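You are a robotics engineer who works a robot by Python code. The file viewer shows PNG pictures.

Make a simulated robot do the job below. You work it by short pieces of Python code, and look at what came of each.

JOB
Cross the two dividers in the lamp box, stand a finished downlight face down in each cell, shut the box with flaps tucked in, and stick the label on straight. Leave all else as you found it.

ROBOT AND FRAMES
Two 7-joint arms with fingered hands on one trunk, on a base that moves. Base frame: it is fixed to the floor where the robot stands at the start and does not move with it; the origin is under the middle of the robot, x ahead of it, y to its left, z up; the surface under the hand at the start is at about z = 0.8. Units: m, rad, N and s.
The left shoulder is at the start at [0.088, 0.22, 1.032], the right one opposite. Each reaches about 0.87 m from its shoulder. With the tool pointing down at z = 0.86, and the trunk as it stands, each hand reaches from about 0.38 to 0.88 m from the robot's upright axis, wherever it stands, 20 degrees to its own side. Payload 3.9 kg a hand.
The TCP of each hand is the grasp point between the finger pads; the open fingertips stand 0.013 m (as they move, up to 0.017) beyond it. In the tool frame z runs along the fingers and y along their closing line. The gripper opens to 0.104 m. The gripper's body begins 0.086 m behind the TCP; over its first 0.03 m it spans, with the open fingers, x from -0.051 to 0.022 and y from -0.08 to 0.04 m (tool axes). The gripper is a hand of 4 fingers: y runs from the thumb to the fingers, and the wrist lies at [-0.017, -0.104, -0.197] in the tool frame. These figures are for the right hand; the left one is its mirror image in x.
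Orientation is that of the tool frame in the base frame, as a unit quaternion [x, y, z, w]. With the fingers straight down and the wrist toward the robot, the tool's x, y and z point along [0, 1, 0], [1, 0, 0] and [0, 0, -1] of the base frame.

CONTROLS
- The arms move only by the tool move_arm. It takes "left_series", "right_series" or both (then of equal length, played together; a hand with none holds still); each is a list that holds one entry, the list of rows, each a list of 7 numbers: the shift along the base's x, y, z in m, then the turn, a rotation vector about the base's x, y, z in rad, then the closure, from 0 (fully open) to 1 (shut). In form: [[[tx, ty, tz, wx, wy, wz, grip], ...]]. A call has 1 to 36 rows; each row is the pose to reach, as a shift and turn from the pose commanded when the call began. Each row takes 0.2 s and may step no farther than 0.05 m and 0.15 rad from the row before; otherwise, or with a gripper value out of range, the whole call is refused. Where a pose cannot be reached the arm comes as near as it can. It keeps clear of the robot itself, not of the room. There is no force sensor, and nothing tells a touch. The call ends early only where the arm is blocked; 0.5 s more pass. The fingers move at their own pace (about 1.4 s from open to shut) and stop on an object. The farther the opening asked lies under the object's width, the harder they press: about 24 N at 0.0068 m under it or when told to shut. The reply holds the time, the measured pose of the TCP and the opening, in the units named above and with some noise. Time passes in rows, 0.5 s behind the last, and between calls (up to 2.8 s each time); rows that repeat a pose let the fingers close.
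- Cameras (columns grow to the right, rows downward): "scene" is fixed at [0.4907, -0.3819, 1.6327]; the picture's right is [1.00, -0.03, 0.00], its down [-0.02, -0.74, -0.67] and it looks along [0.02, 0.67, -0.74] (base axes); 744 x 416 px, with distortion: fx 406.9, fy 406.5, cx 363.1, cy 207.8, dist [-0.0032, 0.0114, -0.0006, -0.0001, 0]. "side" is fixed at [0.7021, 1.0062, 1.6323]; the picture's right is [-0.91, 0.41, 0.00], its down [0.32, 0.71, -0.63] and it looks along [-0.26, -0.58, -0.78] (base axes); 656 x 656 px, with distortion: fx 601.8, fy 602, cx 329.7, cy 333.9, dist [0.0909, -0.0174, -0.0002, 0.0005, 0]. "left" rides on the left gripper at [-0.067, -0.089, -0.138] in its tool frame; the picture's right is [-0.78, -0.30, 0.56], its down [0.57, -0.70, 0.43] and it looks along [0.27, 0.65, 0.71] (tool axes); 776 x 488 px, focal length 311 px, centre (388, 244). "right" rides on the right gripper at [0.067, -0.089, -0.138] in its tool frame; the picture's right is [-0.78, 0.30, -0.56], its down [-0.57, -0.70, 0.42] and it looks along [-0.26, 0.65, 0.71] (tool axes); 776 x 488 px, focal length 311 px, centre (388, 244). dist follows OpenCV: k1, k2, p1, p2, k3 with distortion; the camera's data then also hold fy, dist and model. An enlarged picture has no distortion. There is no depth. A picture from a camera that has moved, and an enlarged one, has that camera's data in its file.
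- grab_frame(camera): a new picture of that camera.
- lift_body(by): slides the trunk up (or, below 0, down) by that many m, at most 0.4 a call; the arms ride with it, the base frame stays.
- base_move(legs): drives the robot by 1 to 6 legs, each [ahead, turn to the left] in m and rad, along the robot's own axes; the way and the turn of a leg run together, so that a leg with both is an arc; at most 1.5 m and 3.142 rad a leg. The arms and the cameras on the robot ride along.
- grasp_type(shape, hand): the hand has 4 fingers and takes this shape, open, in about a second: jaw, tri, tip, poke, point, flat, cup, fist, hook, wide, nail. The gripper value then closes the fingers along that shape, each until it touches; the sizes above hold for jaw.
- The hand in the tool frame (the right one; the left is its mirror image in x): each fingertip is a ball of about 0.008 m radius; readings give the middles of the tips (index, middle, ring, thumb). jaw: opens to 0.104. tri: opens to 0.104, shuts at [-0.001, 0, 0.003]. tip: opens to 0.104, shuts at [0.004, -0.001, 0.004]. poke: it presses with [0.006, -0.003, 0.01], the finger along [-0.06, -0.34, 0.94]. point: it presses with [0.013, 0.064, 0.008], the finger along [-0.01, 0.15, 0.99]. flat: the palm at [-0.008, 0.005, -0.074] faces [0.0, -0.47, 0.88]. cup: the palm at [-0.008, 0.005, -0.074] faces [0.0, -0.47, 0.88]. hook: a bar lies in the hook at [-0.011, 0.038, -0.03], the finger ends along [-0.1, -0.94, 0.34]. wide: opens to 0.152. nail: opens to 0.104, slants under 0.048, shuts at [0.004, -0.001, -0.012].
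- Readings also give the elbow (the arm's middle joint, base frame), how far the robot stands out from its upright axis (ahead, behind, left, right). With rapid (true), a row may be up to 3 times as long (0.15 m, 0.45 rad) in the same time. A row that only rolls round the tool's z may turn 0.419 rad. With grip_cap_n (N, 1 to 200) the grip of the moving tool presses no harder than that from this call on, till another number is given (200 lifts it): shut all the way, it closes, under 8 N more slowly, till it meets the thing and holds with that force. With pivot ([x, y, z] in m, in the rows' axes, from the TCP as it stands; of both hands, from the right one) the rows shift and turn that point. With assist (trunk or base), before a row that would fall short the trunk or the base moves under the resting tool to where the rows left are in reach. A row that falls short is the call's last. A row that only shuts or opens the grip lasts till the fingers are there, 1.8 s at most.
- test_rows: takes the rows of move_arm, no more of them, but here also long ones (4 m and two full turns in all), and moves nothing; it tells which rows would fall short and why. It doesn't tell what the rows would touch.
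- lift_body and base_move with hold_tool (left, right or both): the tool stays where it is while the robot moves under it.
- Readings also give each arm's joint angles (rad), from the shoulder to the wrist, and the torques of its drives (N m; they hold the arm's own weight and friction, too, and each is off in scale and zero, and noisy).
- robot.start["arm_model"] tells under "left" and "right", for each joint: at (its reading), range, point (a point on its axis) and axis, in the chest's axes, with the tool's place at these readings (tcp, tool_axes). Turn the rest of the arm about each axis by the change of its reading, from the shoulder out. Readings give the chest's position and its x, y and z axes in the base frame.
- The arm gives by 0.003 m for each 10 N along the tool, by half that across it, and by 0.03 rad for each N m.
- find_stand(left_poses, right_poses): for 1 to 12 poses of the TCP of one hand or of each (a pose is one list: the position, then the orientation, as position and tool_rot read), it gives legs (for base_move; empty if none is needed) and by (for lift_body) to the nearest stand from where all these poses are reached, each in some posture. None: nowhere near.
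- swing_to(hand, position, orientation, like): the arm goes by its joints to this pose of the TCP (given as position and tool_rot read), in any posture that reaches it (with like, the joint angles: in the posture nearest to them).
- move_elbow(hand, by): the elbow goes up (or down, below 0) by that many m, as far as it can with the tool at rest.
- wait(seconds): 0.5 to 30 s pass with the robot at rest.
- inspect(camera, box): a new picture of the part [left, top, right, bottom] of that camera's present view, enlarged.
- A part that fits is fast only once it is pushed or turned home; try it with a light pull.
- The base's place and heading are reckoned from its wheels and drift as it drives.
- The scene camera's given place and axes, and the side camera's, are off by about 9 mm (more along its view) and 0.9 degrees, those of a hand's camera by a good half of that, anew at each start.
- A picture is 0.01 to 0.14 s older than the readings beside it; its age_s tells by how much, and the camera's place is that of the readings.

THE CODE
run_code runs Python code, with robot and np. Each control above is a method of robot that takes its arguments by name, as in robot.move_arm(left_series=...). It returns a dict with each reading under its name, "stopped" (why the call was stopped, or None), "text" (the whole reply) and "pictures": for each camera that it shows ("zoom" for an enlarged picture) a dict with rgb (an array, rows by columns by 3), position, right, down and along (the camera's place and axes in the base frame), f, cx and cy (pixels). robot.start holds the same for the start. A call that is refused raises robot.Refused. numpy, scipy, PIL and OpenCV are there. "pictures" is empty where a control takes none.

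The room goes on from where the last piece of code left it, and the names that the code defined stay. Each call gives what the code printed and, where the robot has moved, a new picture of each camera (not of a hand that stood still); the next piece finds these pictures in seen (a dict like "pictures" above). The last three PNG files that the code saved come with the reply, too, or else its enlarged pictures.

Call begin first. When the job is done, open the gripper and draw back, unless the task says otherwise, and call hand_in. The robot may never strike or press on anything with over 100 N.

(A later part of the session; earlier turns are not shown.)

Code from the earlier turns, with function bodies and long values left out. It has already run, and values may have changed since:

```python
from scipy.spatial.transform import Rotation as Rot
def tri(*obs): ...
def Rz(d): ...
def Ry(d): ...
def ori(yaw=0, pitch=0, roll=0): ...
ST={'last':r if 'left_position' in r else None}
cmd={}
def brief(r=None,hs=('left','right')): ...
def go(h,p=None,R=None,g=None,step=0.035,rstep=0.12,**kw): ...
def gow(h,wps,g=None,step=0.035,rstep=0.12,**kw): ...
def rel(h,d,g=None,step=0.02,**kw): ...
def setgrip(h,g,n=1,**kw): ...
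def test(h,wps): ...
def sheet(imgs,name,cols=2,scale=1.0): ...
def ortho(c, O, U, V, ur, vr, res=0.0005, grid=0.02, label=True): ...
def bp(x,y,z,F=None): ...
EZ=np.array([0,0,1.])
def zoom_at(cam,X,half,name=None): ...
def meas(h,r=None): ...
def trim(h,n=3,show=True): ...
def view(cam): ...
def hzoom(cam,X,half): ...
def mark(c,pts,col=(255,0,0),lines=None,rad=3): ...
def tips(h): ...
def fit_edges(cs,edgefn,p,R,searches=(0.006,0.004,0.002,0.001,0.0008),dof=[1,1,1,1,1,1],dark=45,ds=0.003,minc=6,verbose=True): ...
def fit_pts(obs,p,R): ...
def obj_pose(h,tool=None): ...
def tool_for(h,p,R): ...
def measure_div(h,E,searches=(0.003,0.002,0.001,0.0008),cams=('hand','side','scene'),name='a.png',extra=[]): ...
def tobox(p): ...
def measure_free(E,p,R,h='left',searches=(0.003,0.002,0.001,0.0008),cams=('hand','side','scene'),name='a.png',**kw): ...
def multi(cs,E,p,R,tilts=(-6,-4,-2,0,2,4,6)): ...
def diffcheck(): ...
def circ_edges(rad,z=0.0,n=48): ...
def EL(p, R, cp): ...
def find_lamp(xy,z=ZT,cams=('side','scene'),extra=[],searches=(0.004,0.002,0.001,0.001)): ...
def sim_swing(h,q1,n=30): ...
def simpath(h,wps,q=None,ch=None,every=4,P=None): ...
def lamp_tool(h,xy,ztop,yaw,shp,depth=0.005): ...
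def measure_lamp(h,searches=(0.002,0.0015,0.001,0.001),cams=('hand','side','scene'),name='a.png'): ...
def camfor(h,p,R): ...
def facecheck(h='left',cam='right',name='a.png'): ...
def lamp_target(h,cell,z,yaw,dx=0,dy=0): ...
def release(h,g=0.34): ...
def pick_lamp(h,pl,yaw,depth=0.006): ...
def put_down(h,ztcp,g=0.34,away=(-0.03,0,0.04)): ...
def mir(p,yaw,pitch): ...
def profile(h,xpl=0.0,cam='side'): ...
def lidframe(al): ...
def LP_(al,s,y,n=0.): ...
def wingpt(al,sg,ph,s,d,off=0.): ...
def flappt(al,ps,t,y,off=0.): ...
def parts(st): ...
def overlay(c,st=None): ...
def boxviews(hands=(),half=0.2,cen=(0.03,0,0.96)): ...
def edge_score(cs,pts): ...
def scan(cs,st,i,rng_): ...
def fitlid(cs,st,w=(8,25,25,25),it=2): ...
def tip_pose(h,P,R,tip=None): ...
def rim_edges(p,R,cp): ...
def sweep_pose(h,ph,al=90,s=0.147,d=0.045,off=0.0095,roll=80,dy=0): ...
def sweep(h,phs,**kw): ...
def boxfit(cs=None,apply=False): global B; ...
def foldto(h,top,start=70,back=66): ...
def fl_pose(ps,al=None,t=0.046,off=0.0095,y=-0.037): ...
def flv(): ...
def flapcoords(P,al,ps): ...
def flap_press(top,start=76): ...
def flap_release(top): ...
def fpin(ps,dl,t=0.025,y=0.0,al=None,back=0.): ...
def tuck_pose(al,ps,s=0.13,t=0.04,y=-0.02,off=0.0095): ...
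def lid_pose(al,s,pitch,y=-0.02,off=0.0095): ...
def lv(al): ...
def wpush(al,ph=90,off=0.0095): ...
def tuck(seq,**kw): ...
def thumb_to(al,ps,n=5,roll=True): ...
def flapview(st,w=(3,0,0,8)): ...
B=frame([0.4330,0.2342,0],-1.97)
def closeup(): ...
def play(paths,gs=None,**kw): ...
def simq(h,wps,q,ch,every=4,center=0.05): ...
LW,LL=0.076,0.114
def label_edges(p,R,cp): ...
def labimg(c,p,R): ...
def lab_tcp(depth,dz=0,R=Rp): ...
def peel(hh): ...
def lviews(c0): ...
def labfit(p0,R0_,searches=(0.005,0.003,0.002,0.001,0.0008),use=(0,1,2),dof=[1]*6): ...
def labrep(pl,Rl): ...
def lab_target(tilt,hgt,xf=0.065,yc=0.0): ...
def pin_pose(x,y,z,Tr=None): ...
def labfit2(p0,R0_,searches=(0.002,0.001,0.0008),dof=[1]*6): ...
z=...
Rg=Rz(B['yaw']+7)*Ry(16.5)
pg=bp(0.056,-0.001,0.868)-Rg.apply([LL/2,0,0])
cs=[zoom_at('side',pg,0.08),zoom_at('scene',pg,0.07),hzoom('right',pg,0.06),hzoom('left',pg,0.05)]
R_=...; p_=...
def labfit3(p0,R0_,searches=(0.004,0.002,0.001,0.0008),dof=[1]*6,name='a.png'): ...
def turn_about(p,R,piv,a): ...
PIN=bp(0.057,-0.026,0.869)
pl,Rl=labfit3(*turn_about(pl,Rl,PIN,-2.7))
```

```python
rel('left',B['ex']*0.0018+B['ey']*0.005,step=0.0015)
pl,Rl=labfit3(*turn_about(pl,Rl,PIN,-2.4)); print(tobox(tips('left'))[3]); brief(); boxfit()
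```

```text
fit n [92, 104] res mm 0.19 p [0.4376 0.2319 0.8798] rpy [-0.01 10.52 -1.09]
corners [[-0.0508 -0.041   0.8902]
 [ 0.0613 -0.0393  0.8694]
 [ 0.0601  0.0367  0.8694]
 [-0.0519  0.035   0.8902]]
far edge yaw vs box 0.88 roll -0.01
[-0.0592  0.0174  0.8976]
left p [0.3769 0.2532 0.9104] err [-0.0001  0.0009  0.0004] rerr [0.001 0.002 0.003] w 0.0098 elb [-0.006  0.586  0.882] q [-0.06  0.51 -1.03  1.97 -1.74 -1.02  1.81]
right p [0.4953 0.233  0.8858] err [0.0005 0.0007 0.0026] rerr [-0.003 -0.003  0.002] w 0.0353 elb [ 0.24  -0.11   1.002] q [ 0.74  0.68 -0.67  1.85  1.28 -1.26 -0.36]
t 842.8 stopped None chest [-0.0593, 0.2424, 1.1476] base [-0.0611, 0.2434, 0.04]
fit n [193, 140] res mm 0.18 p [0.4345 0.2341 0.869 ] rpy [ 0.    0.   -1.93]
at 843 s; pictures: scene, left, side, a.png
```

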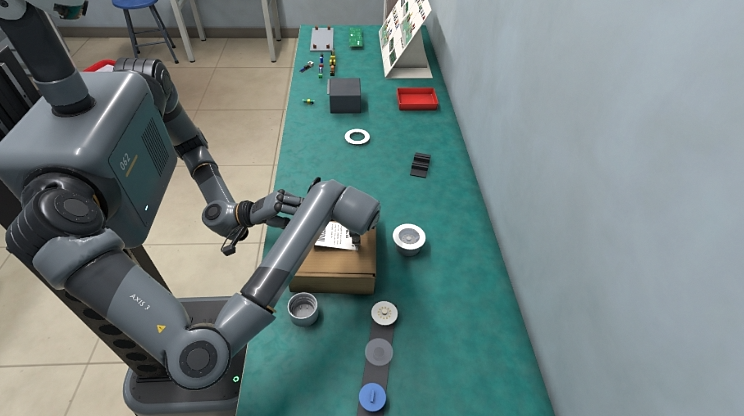

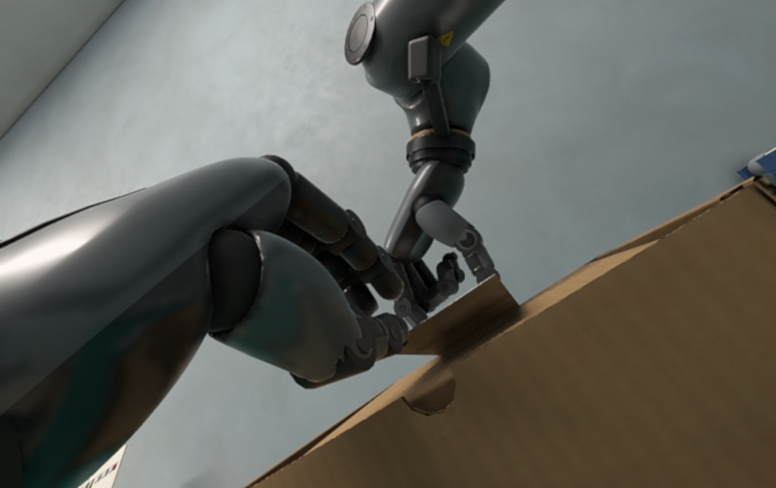

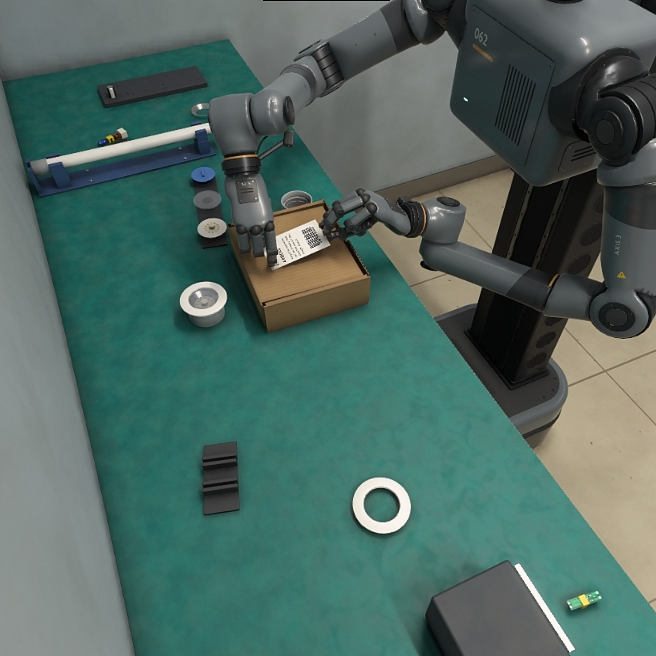

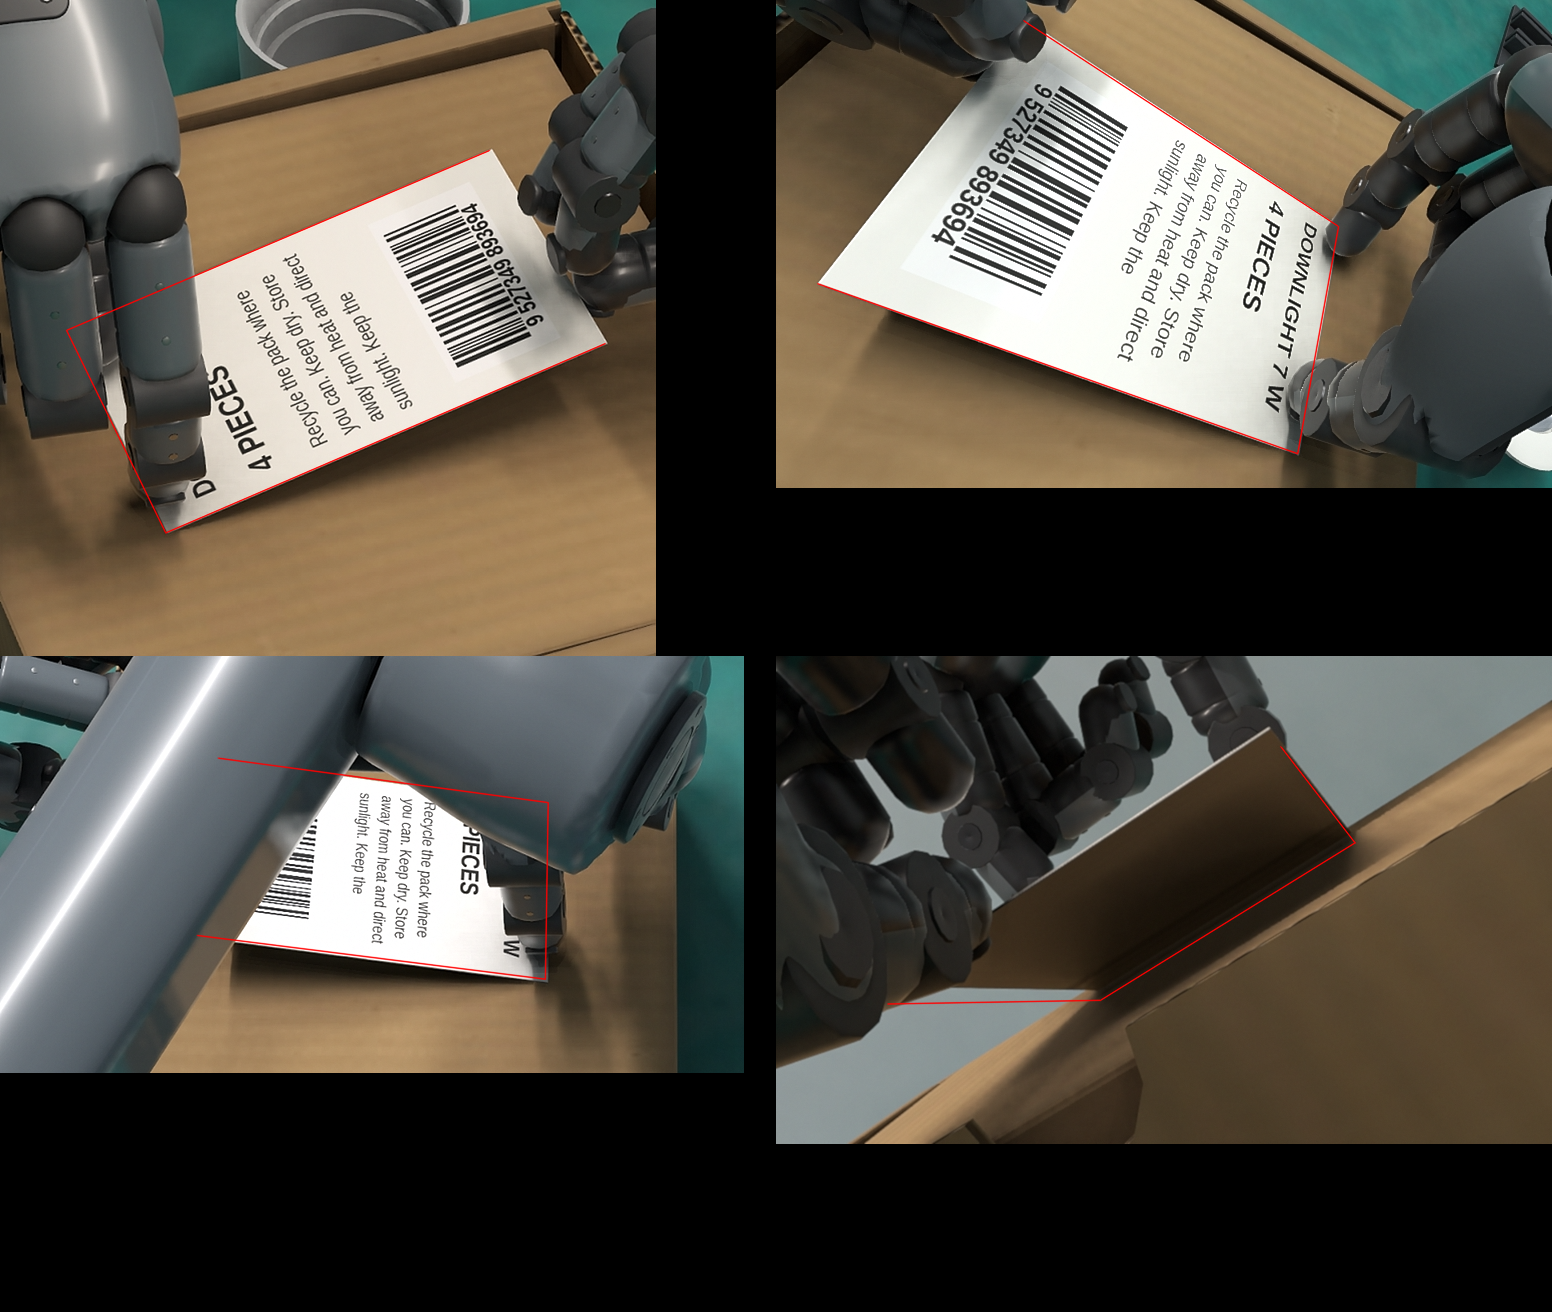

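```python
rel('left',B['ex']*0.0007+B['ey']*0.0018,step=0.001)
pl,Rl=labfit3(*turn_about(pl,Rl,PIN,-0.8))
rel('right',[0,0,0.012],step=0.003)
pl,Rl=labfit3(pl,Rl)
Tr=np.array(ST['last']['right_fingertips']); print(Tr)
Tr2=Tr.copy(); Tr2[3,2]+=0.004   # treat the thumb as 4 mm longer
go('right',*pin_pose(0.046,-0.003,0.890,Tr2),step=0.004); trim('right')
print(tobox(tips('right'))[[0,3]])
z=[zoom_at('side',bp(0.046,0.02,0.878),0.03),zoom_at('scene',bp(0.046,-0.03,0.878),0.03),hzoom('right',bp(0.046,0.0,0.878),0.04)]
T=tips('right'); sheet([mark(c,[T[0],T[3]]) for c in z],'b.png')
```

```text
fit n [88, 102] res mm 0.2 p [0.4382 0.2325 0.8802] rpy [ 0.   10.95 -1.81]
corners [[-0.0506 -0.0396  0.8911]
 [ 0.0613 -0.0393  0.8694]
 [ 0.0611  0.0367  0.8694]
 [-0.0508  0.0364  0.8911]]
far edge yaw vs box 0.16 roll 0.00
fit n [33, 63] res mm 0.08 p [0.4391 0.2306 0.8794] rpy [-1.04 10.64 -1.12]
corners [[-0.0491 -0.0422  0.8906]
 [ 0.063  -0.0405  0.8695]
 [ 0.0616  0.0355  0.8681]
 [-0.0504  0.0338  0.8892]]
far edge yaw vs box 1.04 roll -1.02
[[ 0.0088  0.025   0.0042]
 [-0.0111 -0.0027 -0.0464]
 [-0.0304 -0.0063 -0.0535]
 [ 0.0002 -0.0271  0.0027]]
trim right [-0.   1.  -0.7]
[[ 0.0447  0.0229  0.8896]
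 [ 0.0449 -0.0298  0.8934]]
at 848 s; pictures: scene, right, side, a.png, b.png
```

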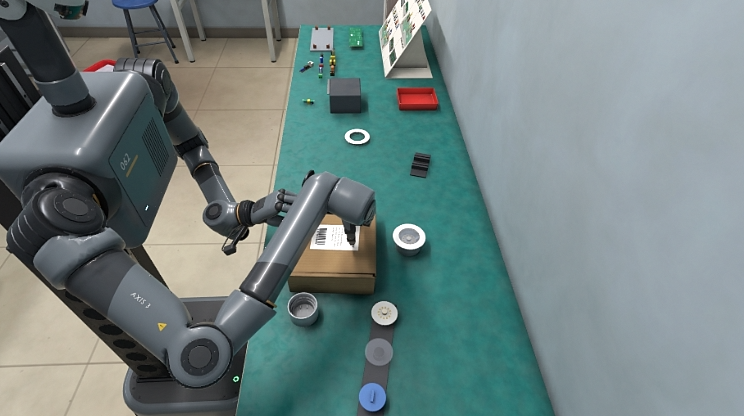

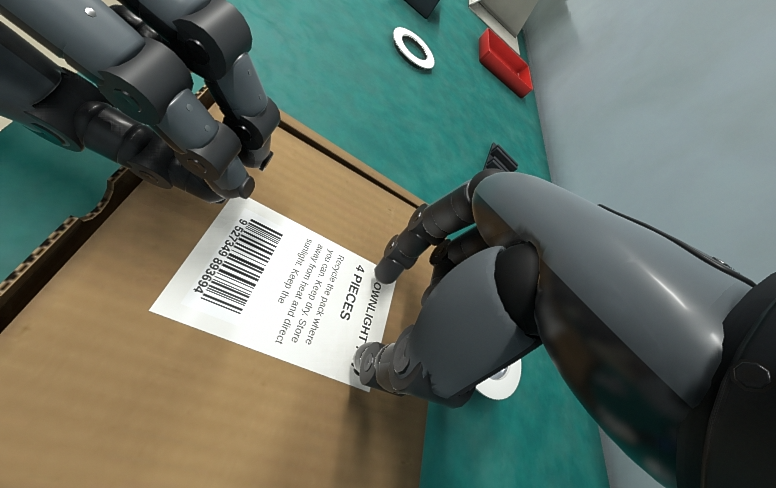

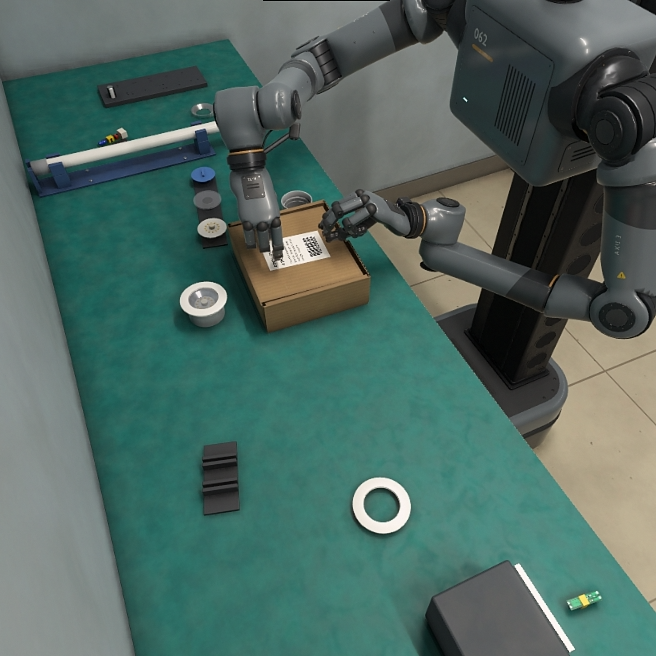

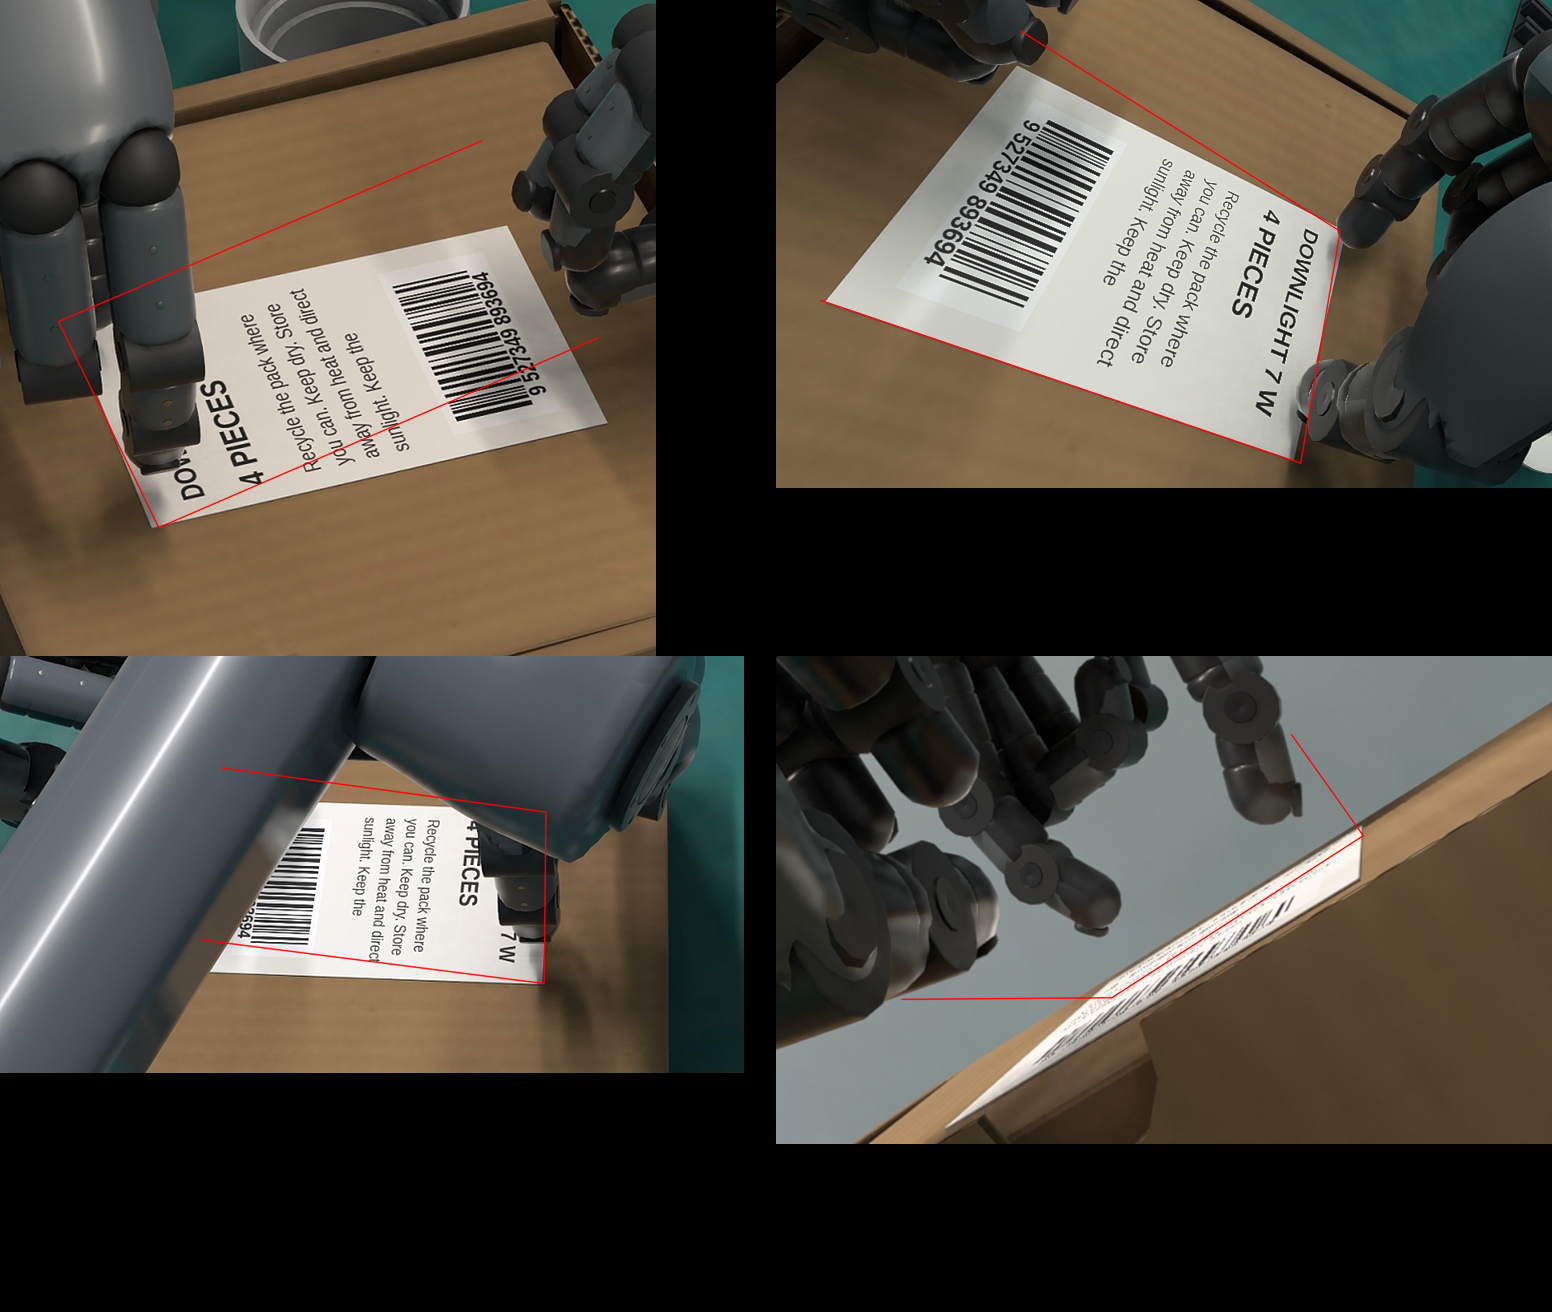

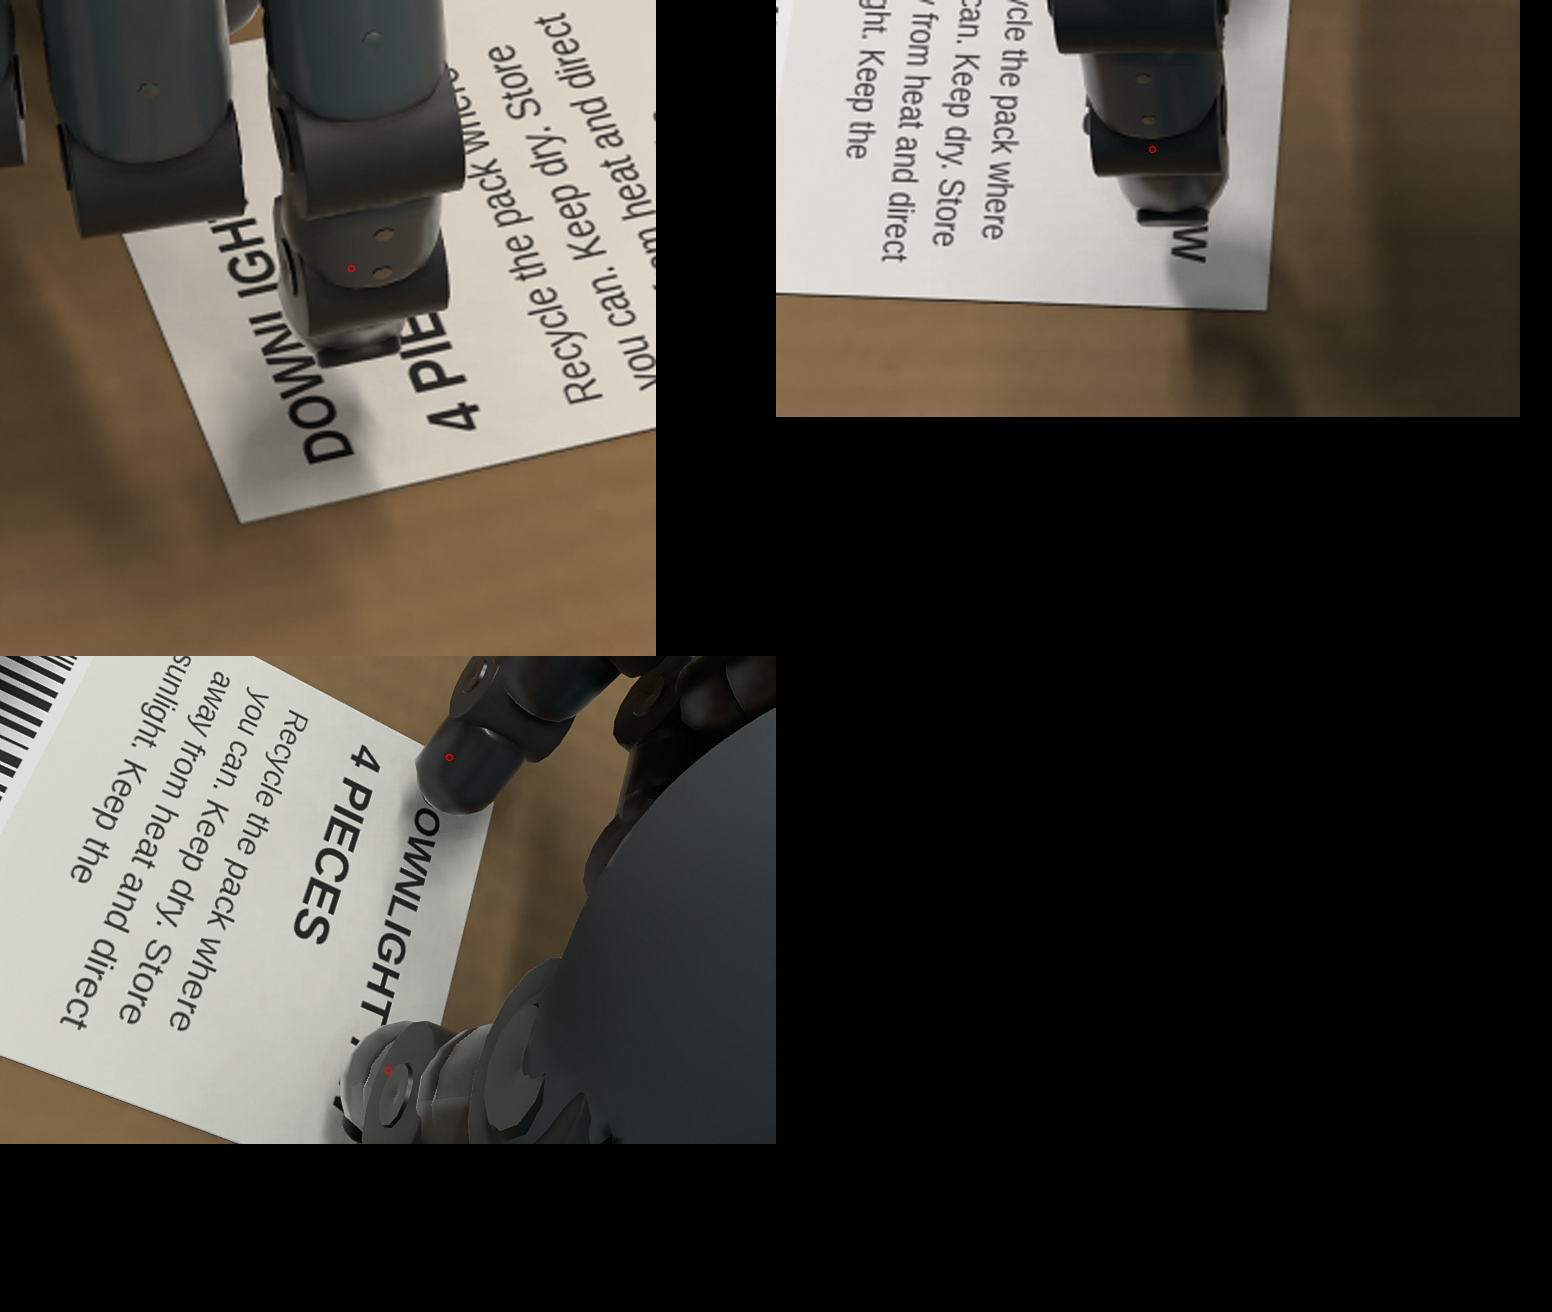

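```python
print(brief())
```

```text
left p [0.3773 0.2547 0.9091] err [-0.0004  0.0006 -0.0009] rerr [ 0.002 -0.001  0.001] w 0.0074 elb [-0.006  0.587  0.882] q [-0.06  0.51 -1.03  1.97 -1.74 -1.01  1.82]
right p [0.4823 0.2295 0.8949] err [-0.0012 -0.0005 -0.0005] rerr [0.004 0.006 0.004] w 0.0367 elb [ 0.246 -0.11   1.006] q [ 0.77  0.7  -0.69  1.89  1.27 -1.33 -0.31]
t 847.7 stopped None chest [-0.0587, 0.2422, 1.1476] base [-0.0612, 0.2434, 0.04]
None
at 848 s; pictures: none, as the robot has not moved
```

```python
print(test('left',[(cmd['left'][0]+np.array([0,0,0.04]),None),(cmd['left'][0]+np.array([0.02,0.12,0.07]),None)]))
```

```text
Traceback (most recent call last):
  File "code144", line 1, in <module>
    print(test('left',[(cmd['left'][0]+np.array([0,0,0.04]),None),(cmd['left'][0]+np.array([0.02,0.12,0.07]),None)]))
          ~~~~^^^^^^^^^^^^^^^^^^^^^^^^^^^^^^^^^^^^^^^^^^^^^^^^^^^^^^^^^^^^^^^^^^^^^^^^^^^^^^^^^^^^^^^^^^^^^^^^^^^^^^
  File "code6", line 66, in test
    rows=mkrows(h,[(np.array(p,float),R) for p,R in wps],[grip[h]]*len(wps))
  File "code24", line 19, in mkrows
    return [[*map(float,Ti.apply(p-p0)),*map(float,Ti.apply((R*R_.inv()).as_rotvec())),float(g)] for (p,R),g in zip(poses,gs)]
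                                                             ~^~~~~~~~~
TypeError: unsupported operand type(s) for *: 'NoneType' and 'scipy.spatial.transform._rotation.Rotation'
at 848 s; pictures: none, as the robot has not moved
```

```python
p0,R0=cmd['left']
print(test('left',[(p0+np.array([0,0,0.04]),R0),(p0+np.array([0.04,0.14,0.06]),R0)]))
print(tobox(tips('left')).round(4)); print(tobox(tips('right')).round(4))
```

```text
every row is in reach
left fingertips at the last pose, as now bent (base frame): [[0.425, 0.388, 0.979], [0.426, 0.407, 0.98], [0.366, 0.43, 0.984], [0.415, 0.397, 0.958]]
[[-0.0484  0.0104  0.9185]
 [-0.048   0.0288  0.9185]
 [-0.1088  0.0499  0.9228]
 [-0.0582  0.0189  0.8973]]
[[ 0.0447  0.0229  0.8896]
 [ 0.0603 -0.0054  0.9414]
 [ 0.0788 -0.0117  0.9486]
 [ 0.0449 -0.0298  0.8934]]
at 848 s; pictures: scene, side
```

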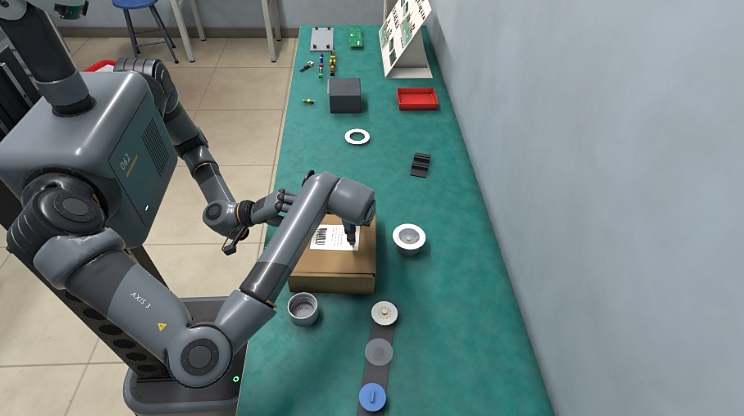

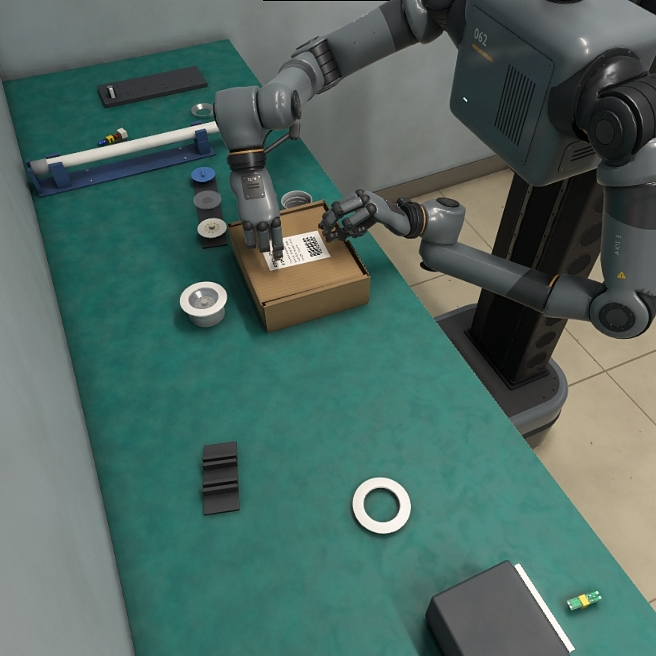

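```python
p0,R0=cmd['left']
gow('left',[(p0+np.array([0,0,0.04]),R0),(p0+np.array([0.04,0.14,0.06]),R0)])
brief()
p_,R_=bp(0.005,-0.002,0.867), Rz(B['yaw'])*Ry(-1.4)
pl,Rl=labfit3(p_,R_)
```

```text
left p [0.419  0.3944 0.9687] err [ 0.0012  0.0003 -0.0013] rerr [0.    0.    0.001] w 0.0074 elb [-0.027  0.687  0.957] q [-0.16  0.92 -0.67  2.22 -1.5  -0.85  1.98]
right p [0.4824 0.2292 0.8949] err [-0.0011 -0.0008 -0.0005] rerr [0.004 0.006 0.004] w 0.0367 elb [ 0.246 -0.11   1.006] q [ 0.77  0.7  -0.69  1.89  1.27 -1.33 -0.31]
t 849.7 stopped None chest [-0.0584, 0.2427, 1.1472] base [-0.0612, 0.2434, 0.04]
fit n [101, 72] res mm 0.1 p [0.4379 0.233  0.8673] rpy [ 0.2  -1.06 -3.91]
corners [[-0.0533 -0.0371  0.8661]
 [ 0.0606 -0.0409  0.8682]
 [ 0.0632  0.035   0.8685]
 [-0.0507  0.0389  0.8664]]
far edge yaw vs box -1.93 roll 0.20
at 850 s; pictures: scene, left, side, a.png
```

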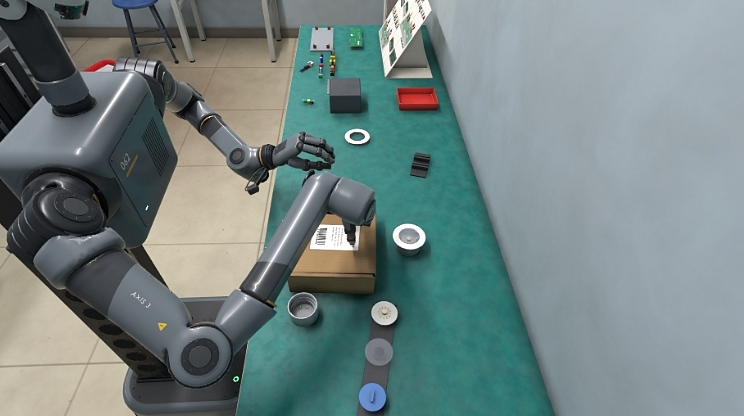

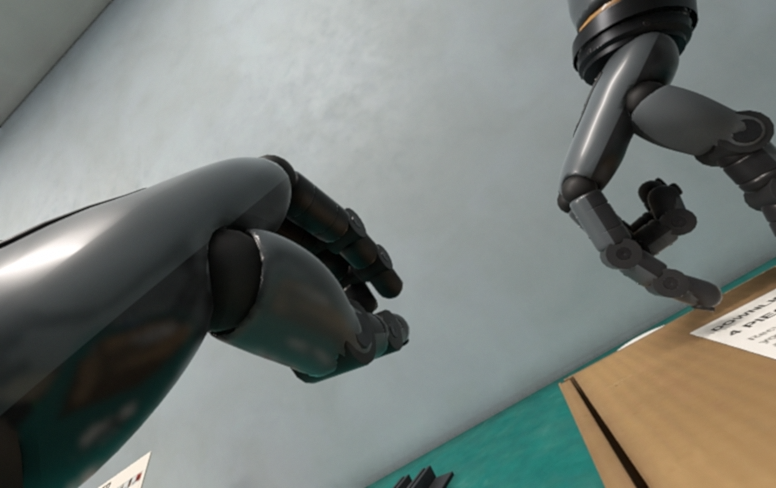

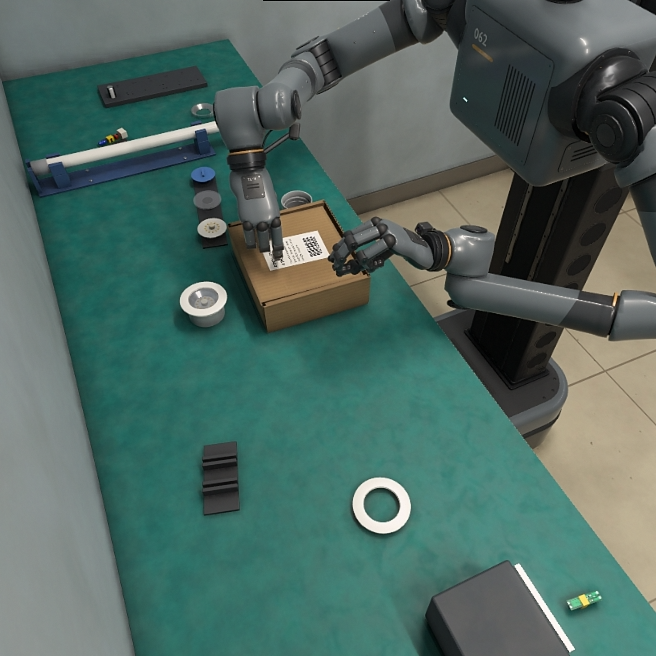

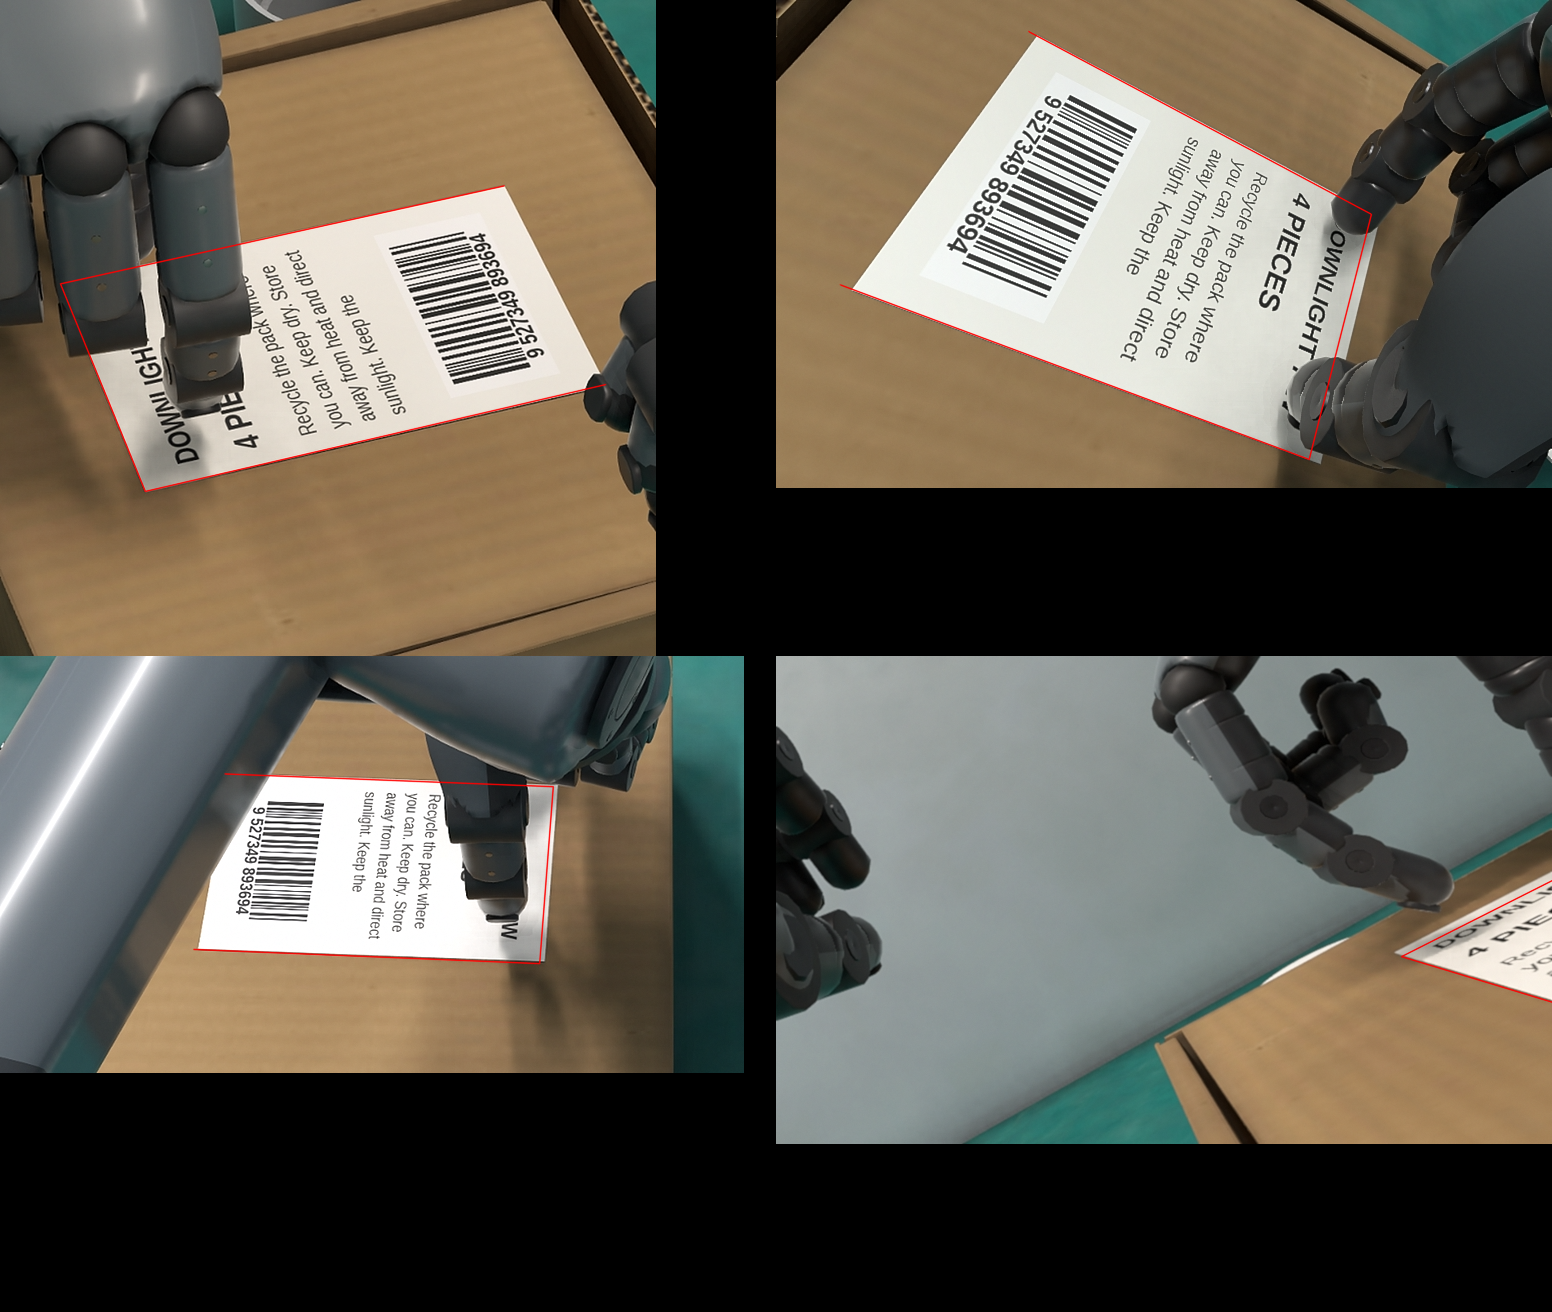

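```python
c1=zoom_at('side',bp(0,0,0.867),0.16); c2=zoom_at('scene',bp(0,0,0.867),0.14); c3=view('right')
ims=[ortho(c,bp(0,0,0.8673),-B['ey'],B['ex'],(-0.13,0.13),(-0.12,0.13),0.0004,0.02) for c in (c1,c2,c3)]
sheet(ims,'a.png',cols=3)
```

```text
at 850 s; pictures: a.png
```

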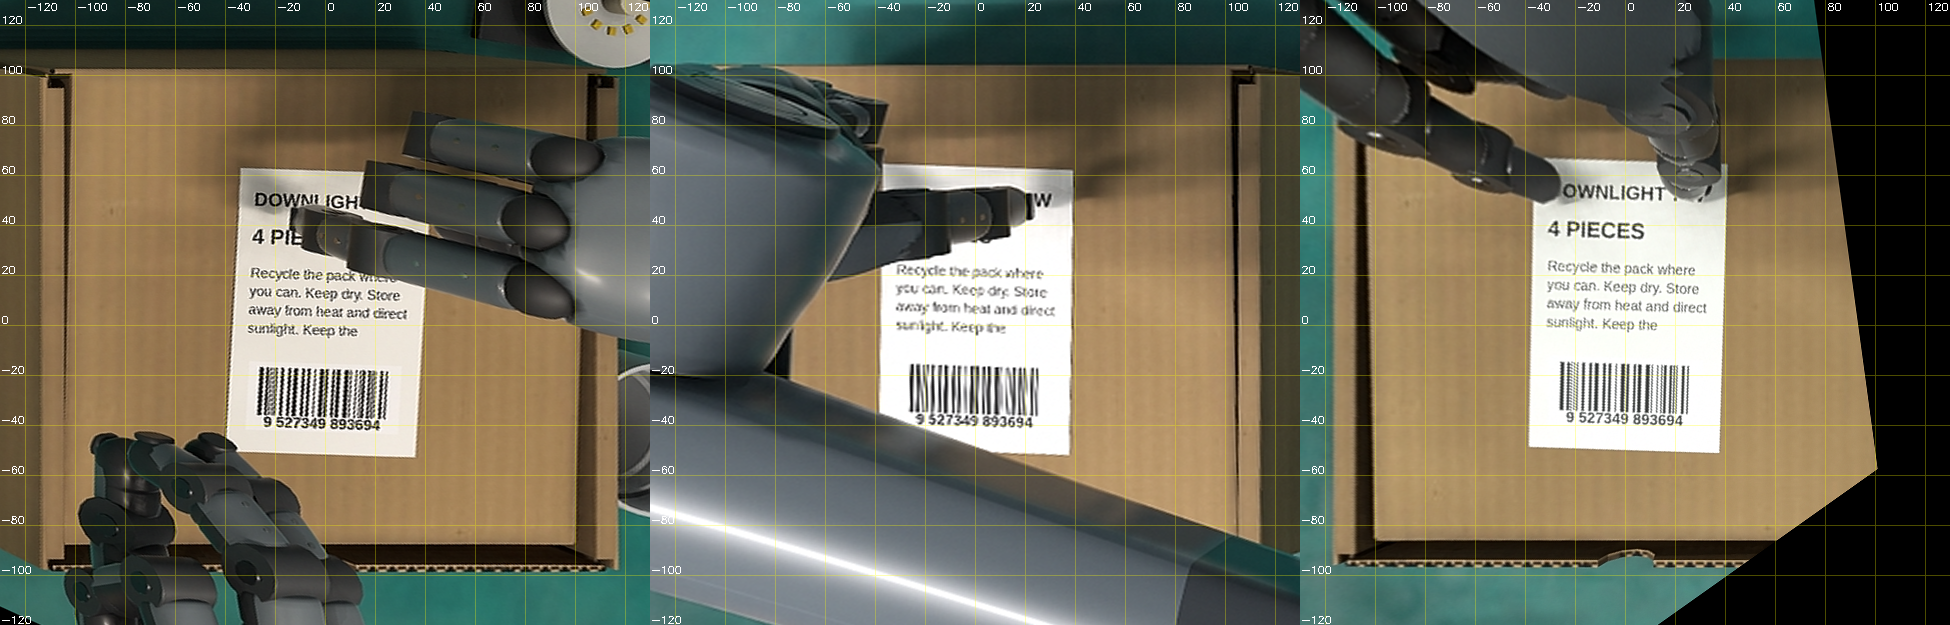

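```python
rel('right',[0,0,0.02])
setgrip('right',0.18,2)
Tr=np.array(ST['last']['right_fingertips']); print(Tr, np.linalg.norm(Tr[0]-Tr[3]))
def two_pose(x,y,z,ang,Tr=None,dz=0.0):
    # index-thumb line along box direction ang (deg), thumb dz higher than index
    Tr=np.array(ST['last']['right_fingertips']) if Tr is None else Tr
    d=Tr[0]-Tr[3]; L=np.linalg.norm(d)
    tgt=Rz(B['yaw']+ang).apply([1,0,0])*np.sqrt(L*L-dz*dz)+np.array([0,0,-dz]); tgt/=np.linalg.norm(tgt)
    R=ori(B['yaw']+ang-6,0,0); dw=R.apply(d)/L
    ax=np.cross(dw,tgt); R=Rot.from_rotvec(ax/np.linalg.norm(ax)*np.arcsin(np.linalg.norm(ax)))*R
    return bp(x,y,z)-R.apply((Tr[0]+Tr[3])/2),R
pp,RR=two_pose(0.005,-0.001,0.905,30)
print(pp,RR.as_euler('xyz',degrees=True))
print(test('right',[(pp,RR),(pp-[0,0,0.03],RR)]))
```

```text
[[ 0.011   0.0492  0.0039]
 [-0.0111 -0.0027 -0.0464]
 [-0.0304 -0.0063 -0.0535]
 [-0.0001 -0.0509  0.0027]] 0.10072070293638741
[0.4404 0.2288 0.9092] [178.2782   9.2521 111.6191]
every row is in reach
right fingertips at the last pose, as now bent (base frame): [[0.483, 0.259, 0.875], [0.438, 0.226, 0.927], [0.441, 0.208, 0.937], [0.394, 0.212, 0.875]]
at 852 s; pictures: scene, right, side
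```

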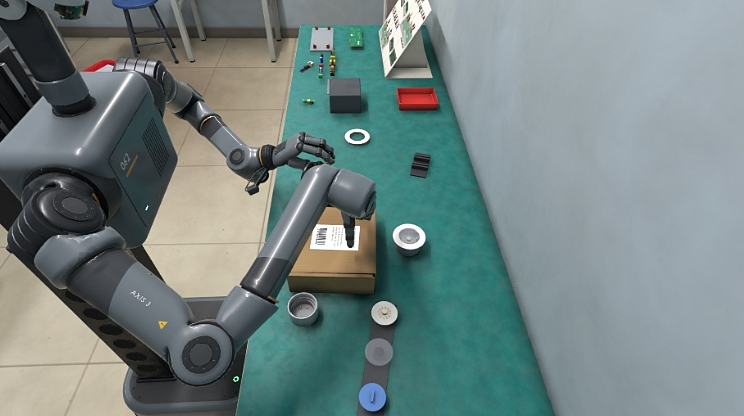

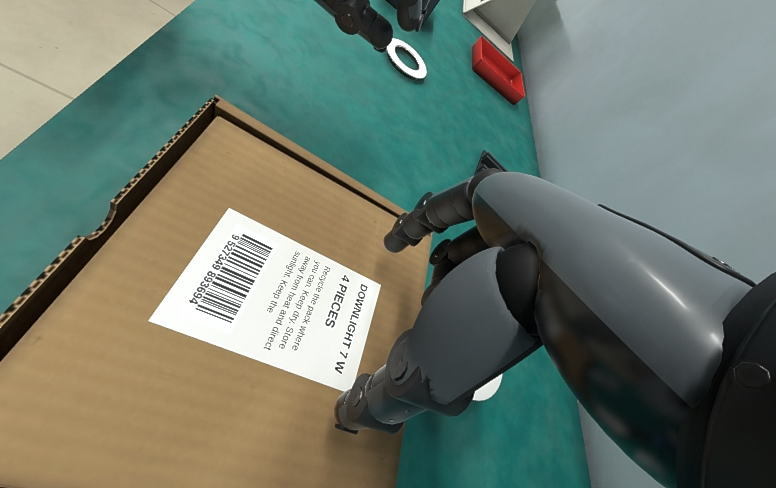

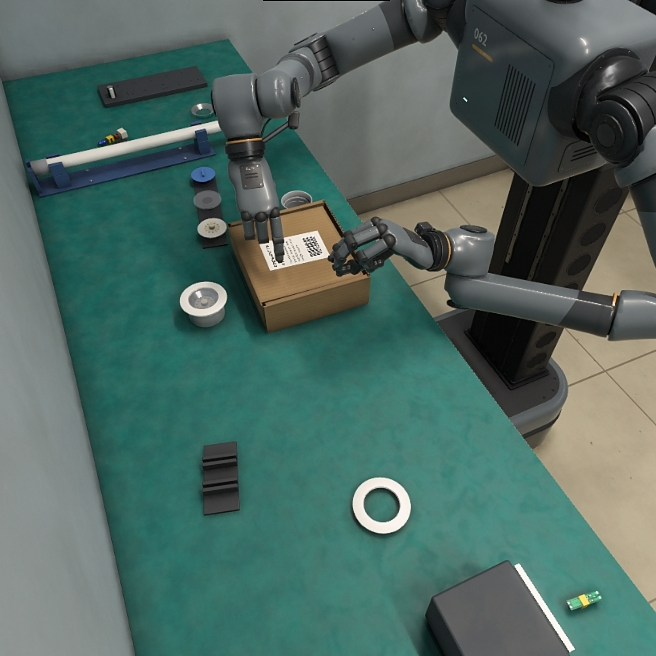

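```python
print(ori(0,0,0).as_matrix().round(3))
print(Rot.from_quat(robot.start['right_tool_rot']).as_matrix().round(3) if 'right_tool_rot' in robot.start else list(robot.start.keys()))
```

```text
[[ 0.059  0.362  0.93 ]
 [ 0.998 -0.042 -0.047]
 [ 0.022  0.931 -0.364]]
[[ 0.  1.  0.]
 [ 1.  0.  0.]
 [ 0.  0. -1.]]
at 852 s; pictures: none, as the robot has not moved
```

```python
R0=Rot.from_matrix([[0,1,0],[1,0,0],[0,0,-1]])
pp,RR=two_pose(0.005,-0.001,0.900,28)
print(pp,RR.as_euler('xyz',degrees=True))
t=test('right',[(pp+[0,0,0.01],RR),(pp-[0,0,0.03],RR)]); print(t)
gow('right',[(pp+np.array([0,0,0.01]),RR),(pp,RR)])
trim('right')
brief(); print(tobox(tips('right')).round(4))
pl,Rl=labfit3(pl,Rl)
```

```text
[0.4406 0.2282 0.9033] [179.3213  -0.0733 109.7028]
every row is in reach
right fingertips at the last pose, as now bent (base frame): [[0.483, 0.258, 0.87], [0.442, 0.219, 0.92], [0.444, 0.2, 0.928], [0.393, 0.213, 0.87]]
trim right [ 0.4 -0.4 -0.7]
left p [0.419  0.3944 0.9686] err [ 0.0012  0.0003 -0.0014] rerr [0.003 0.    0.002] w 0.0074 elb [-0.027  0.687  0.957] q [-0.16  0.92 -0.67  2.22 -1.5  -0.85  1.97]
right p [0.4391 0.2287 0.9045] err [-0.0015  0.0005  0.0012] rerr [ 0.001 -0.001 -0.005] w 0.0861 elb [ 0.207 -0.109  0.962] q [ 0.58  0.65 -0.83  2.24  0.4  -1.56  0.92]
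t 856.0 stopped None chest [-0.0585, 0.243, 1.1472] base [-0.0612, 0.2434, 0.04]
[[ 0.0481  0.0229  0.9013]
 [ 0.0073 -0.0169  0.9508]
 [ 0.0109 -0.0363  0.9579]
 [-0.041  -0.0239  0.9011]]
fit n [116, 59] res mm 0.05 p [0.4384 0.2343 0.8687] rpy [ 0.04 -1.44 -3.8 ]
corners [[-0.0528 -0.0358  0.8672]
 [ 0.0612 -0.0395  0.8701]
 [ 0.0636  0.0365  0.8701]
 [-0.0503  0.0401  0.8673]]
far edge yaw vs box -1.83 roll 0.04
at 856 s; pictures: scene, right, side, a.png
```

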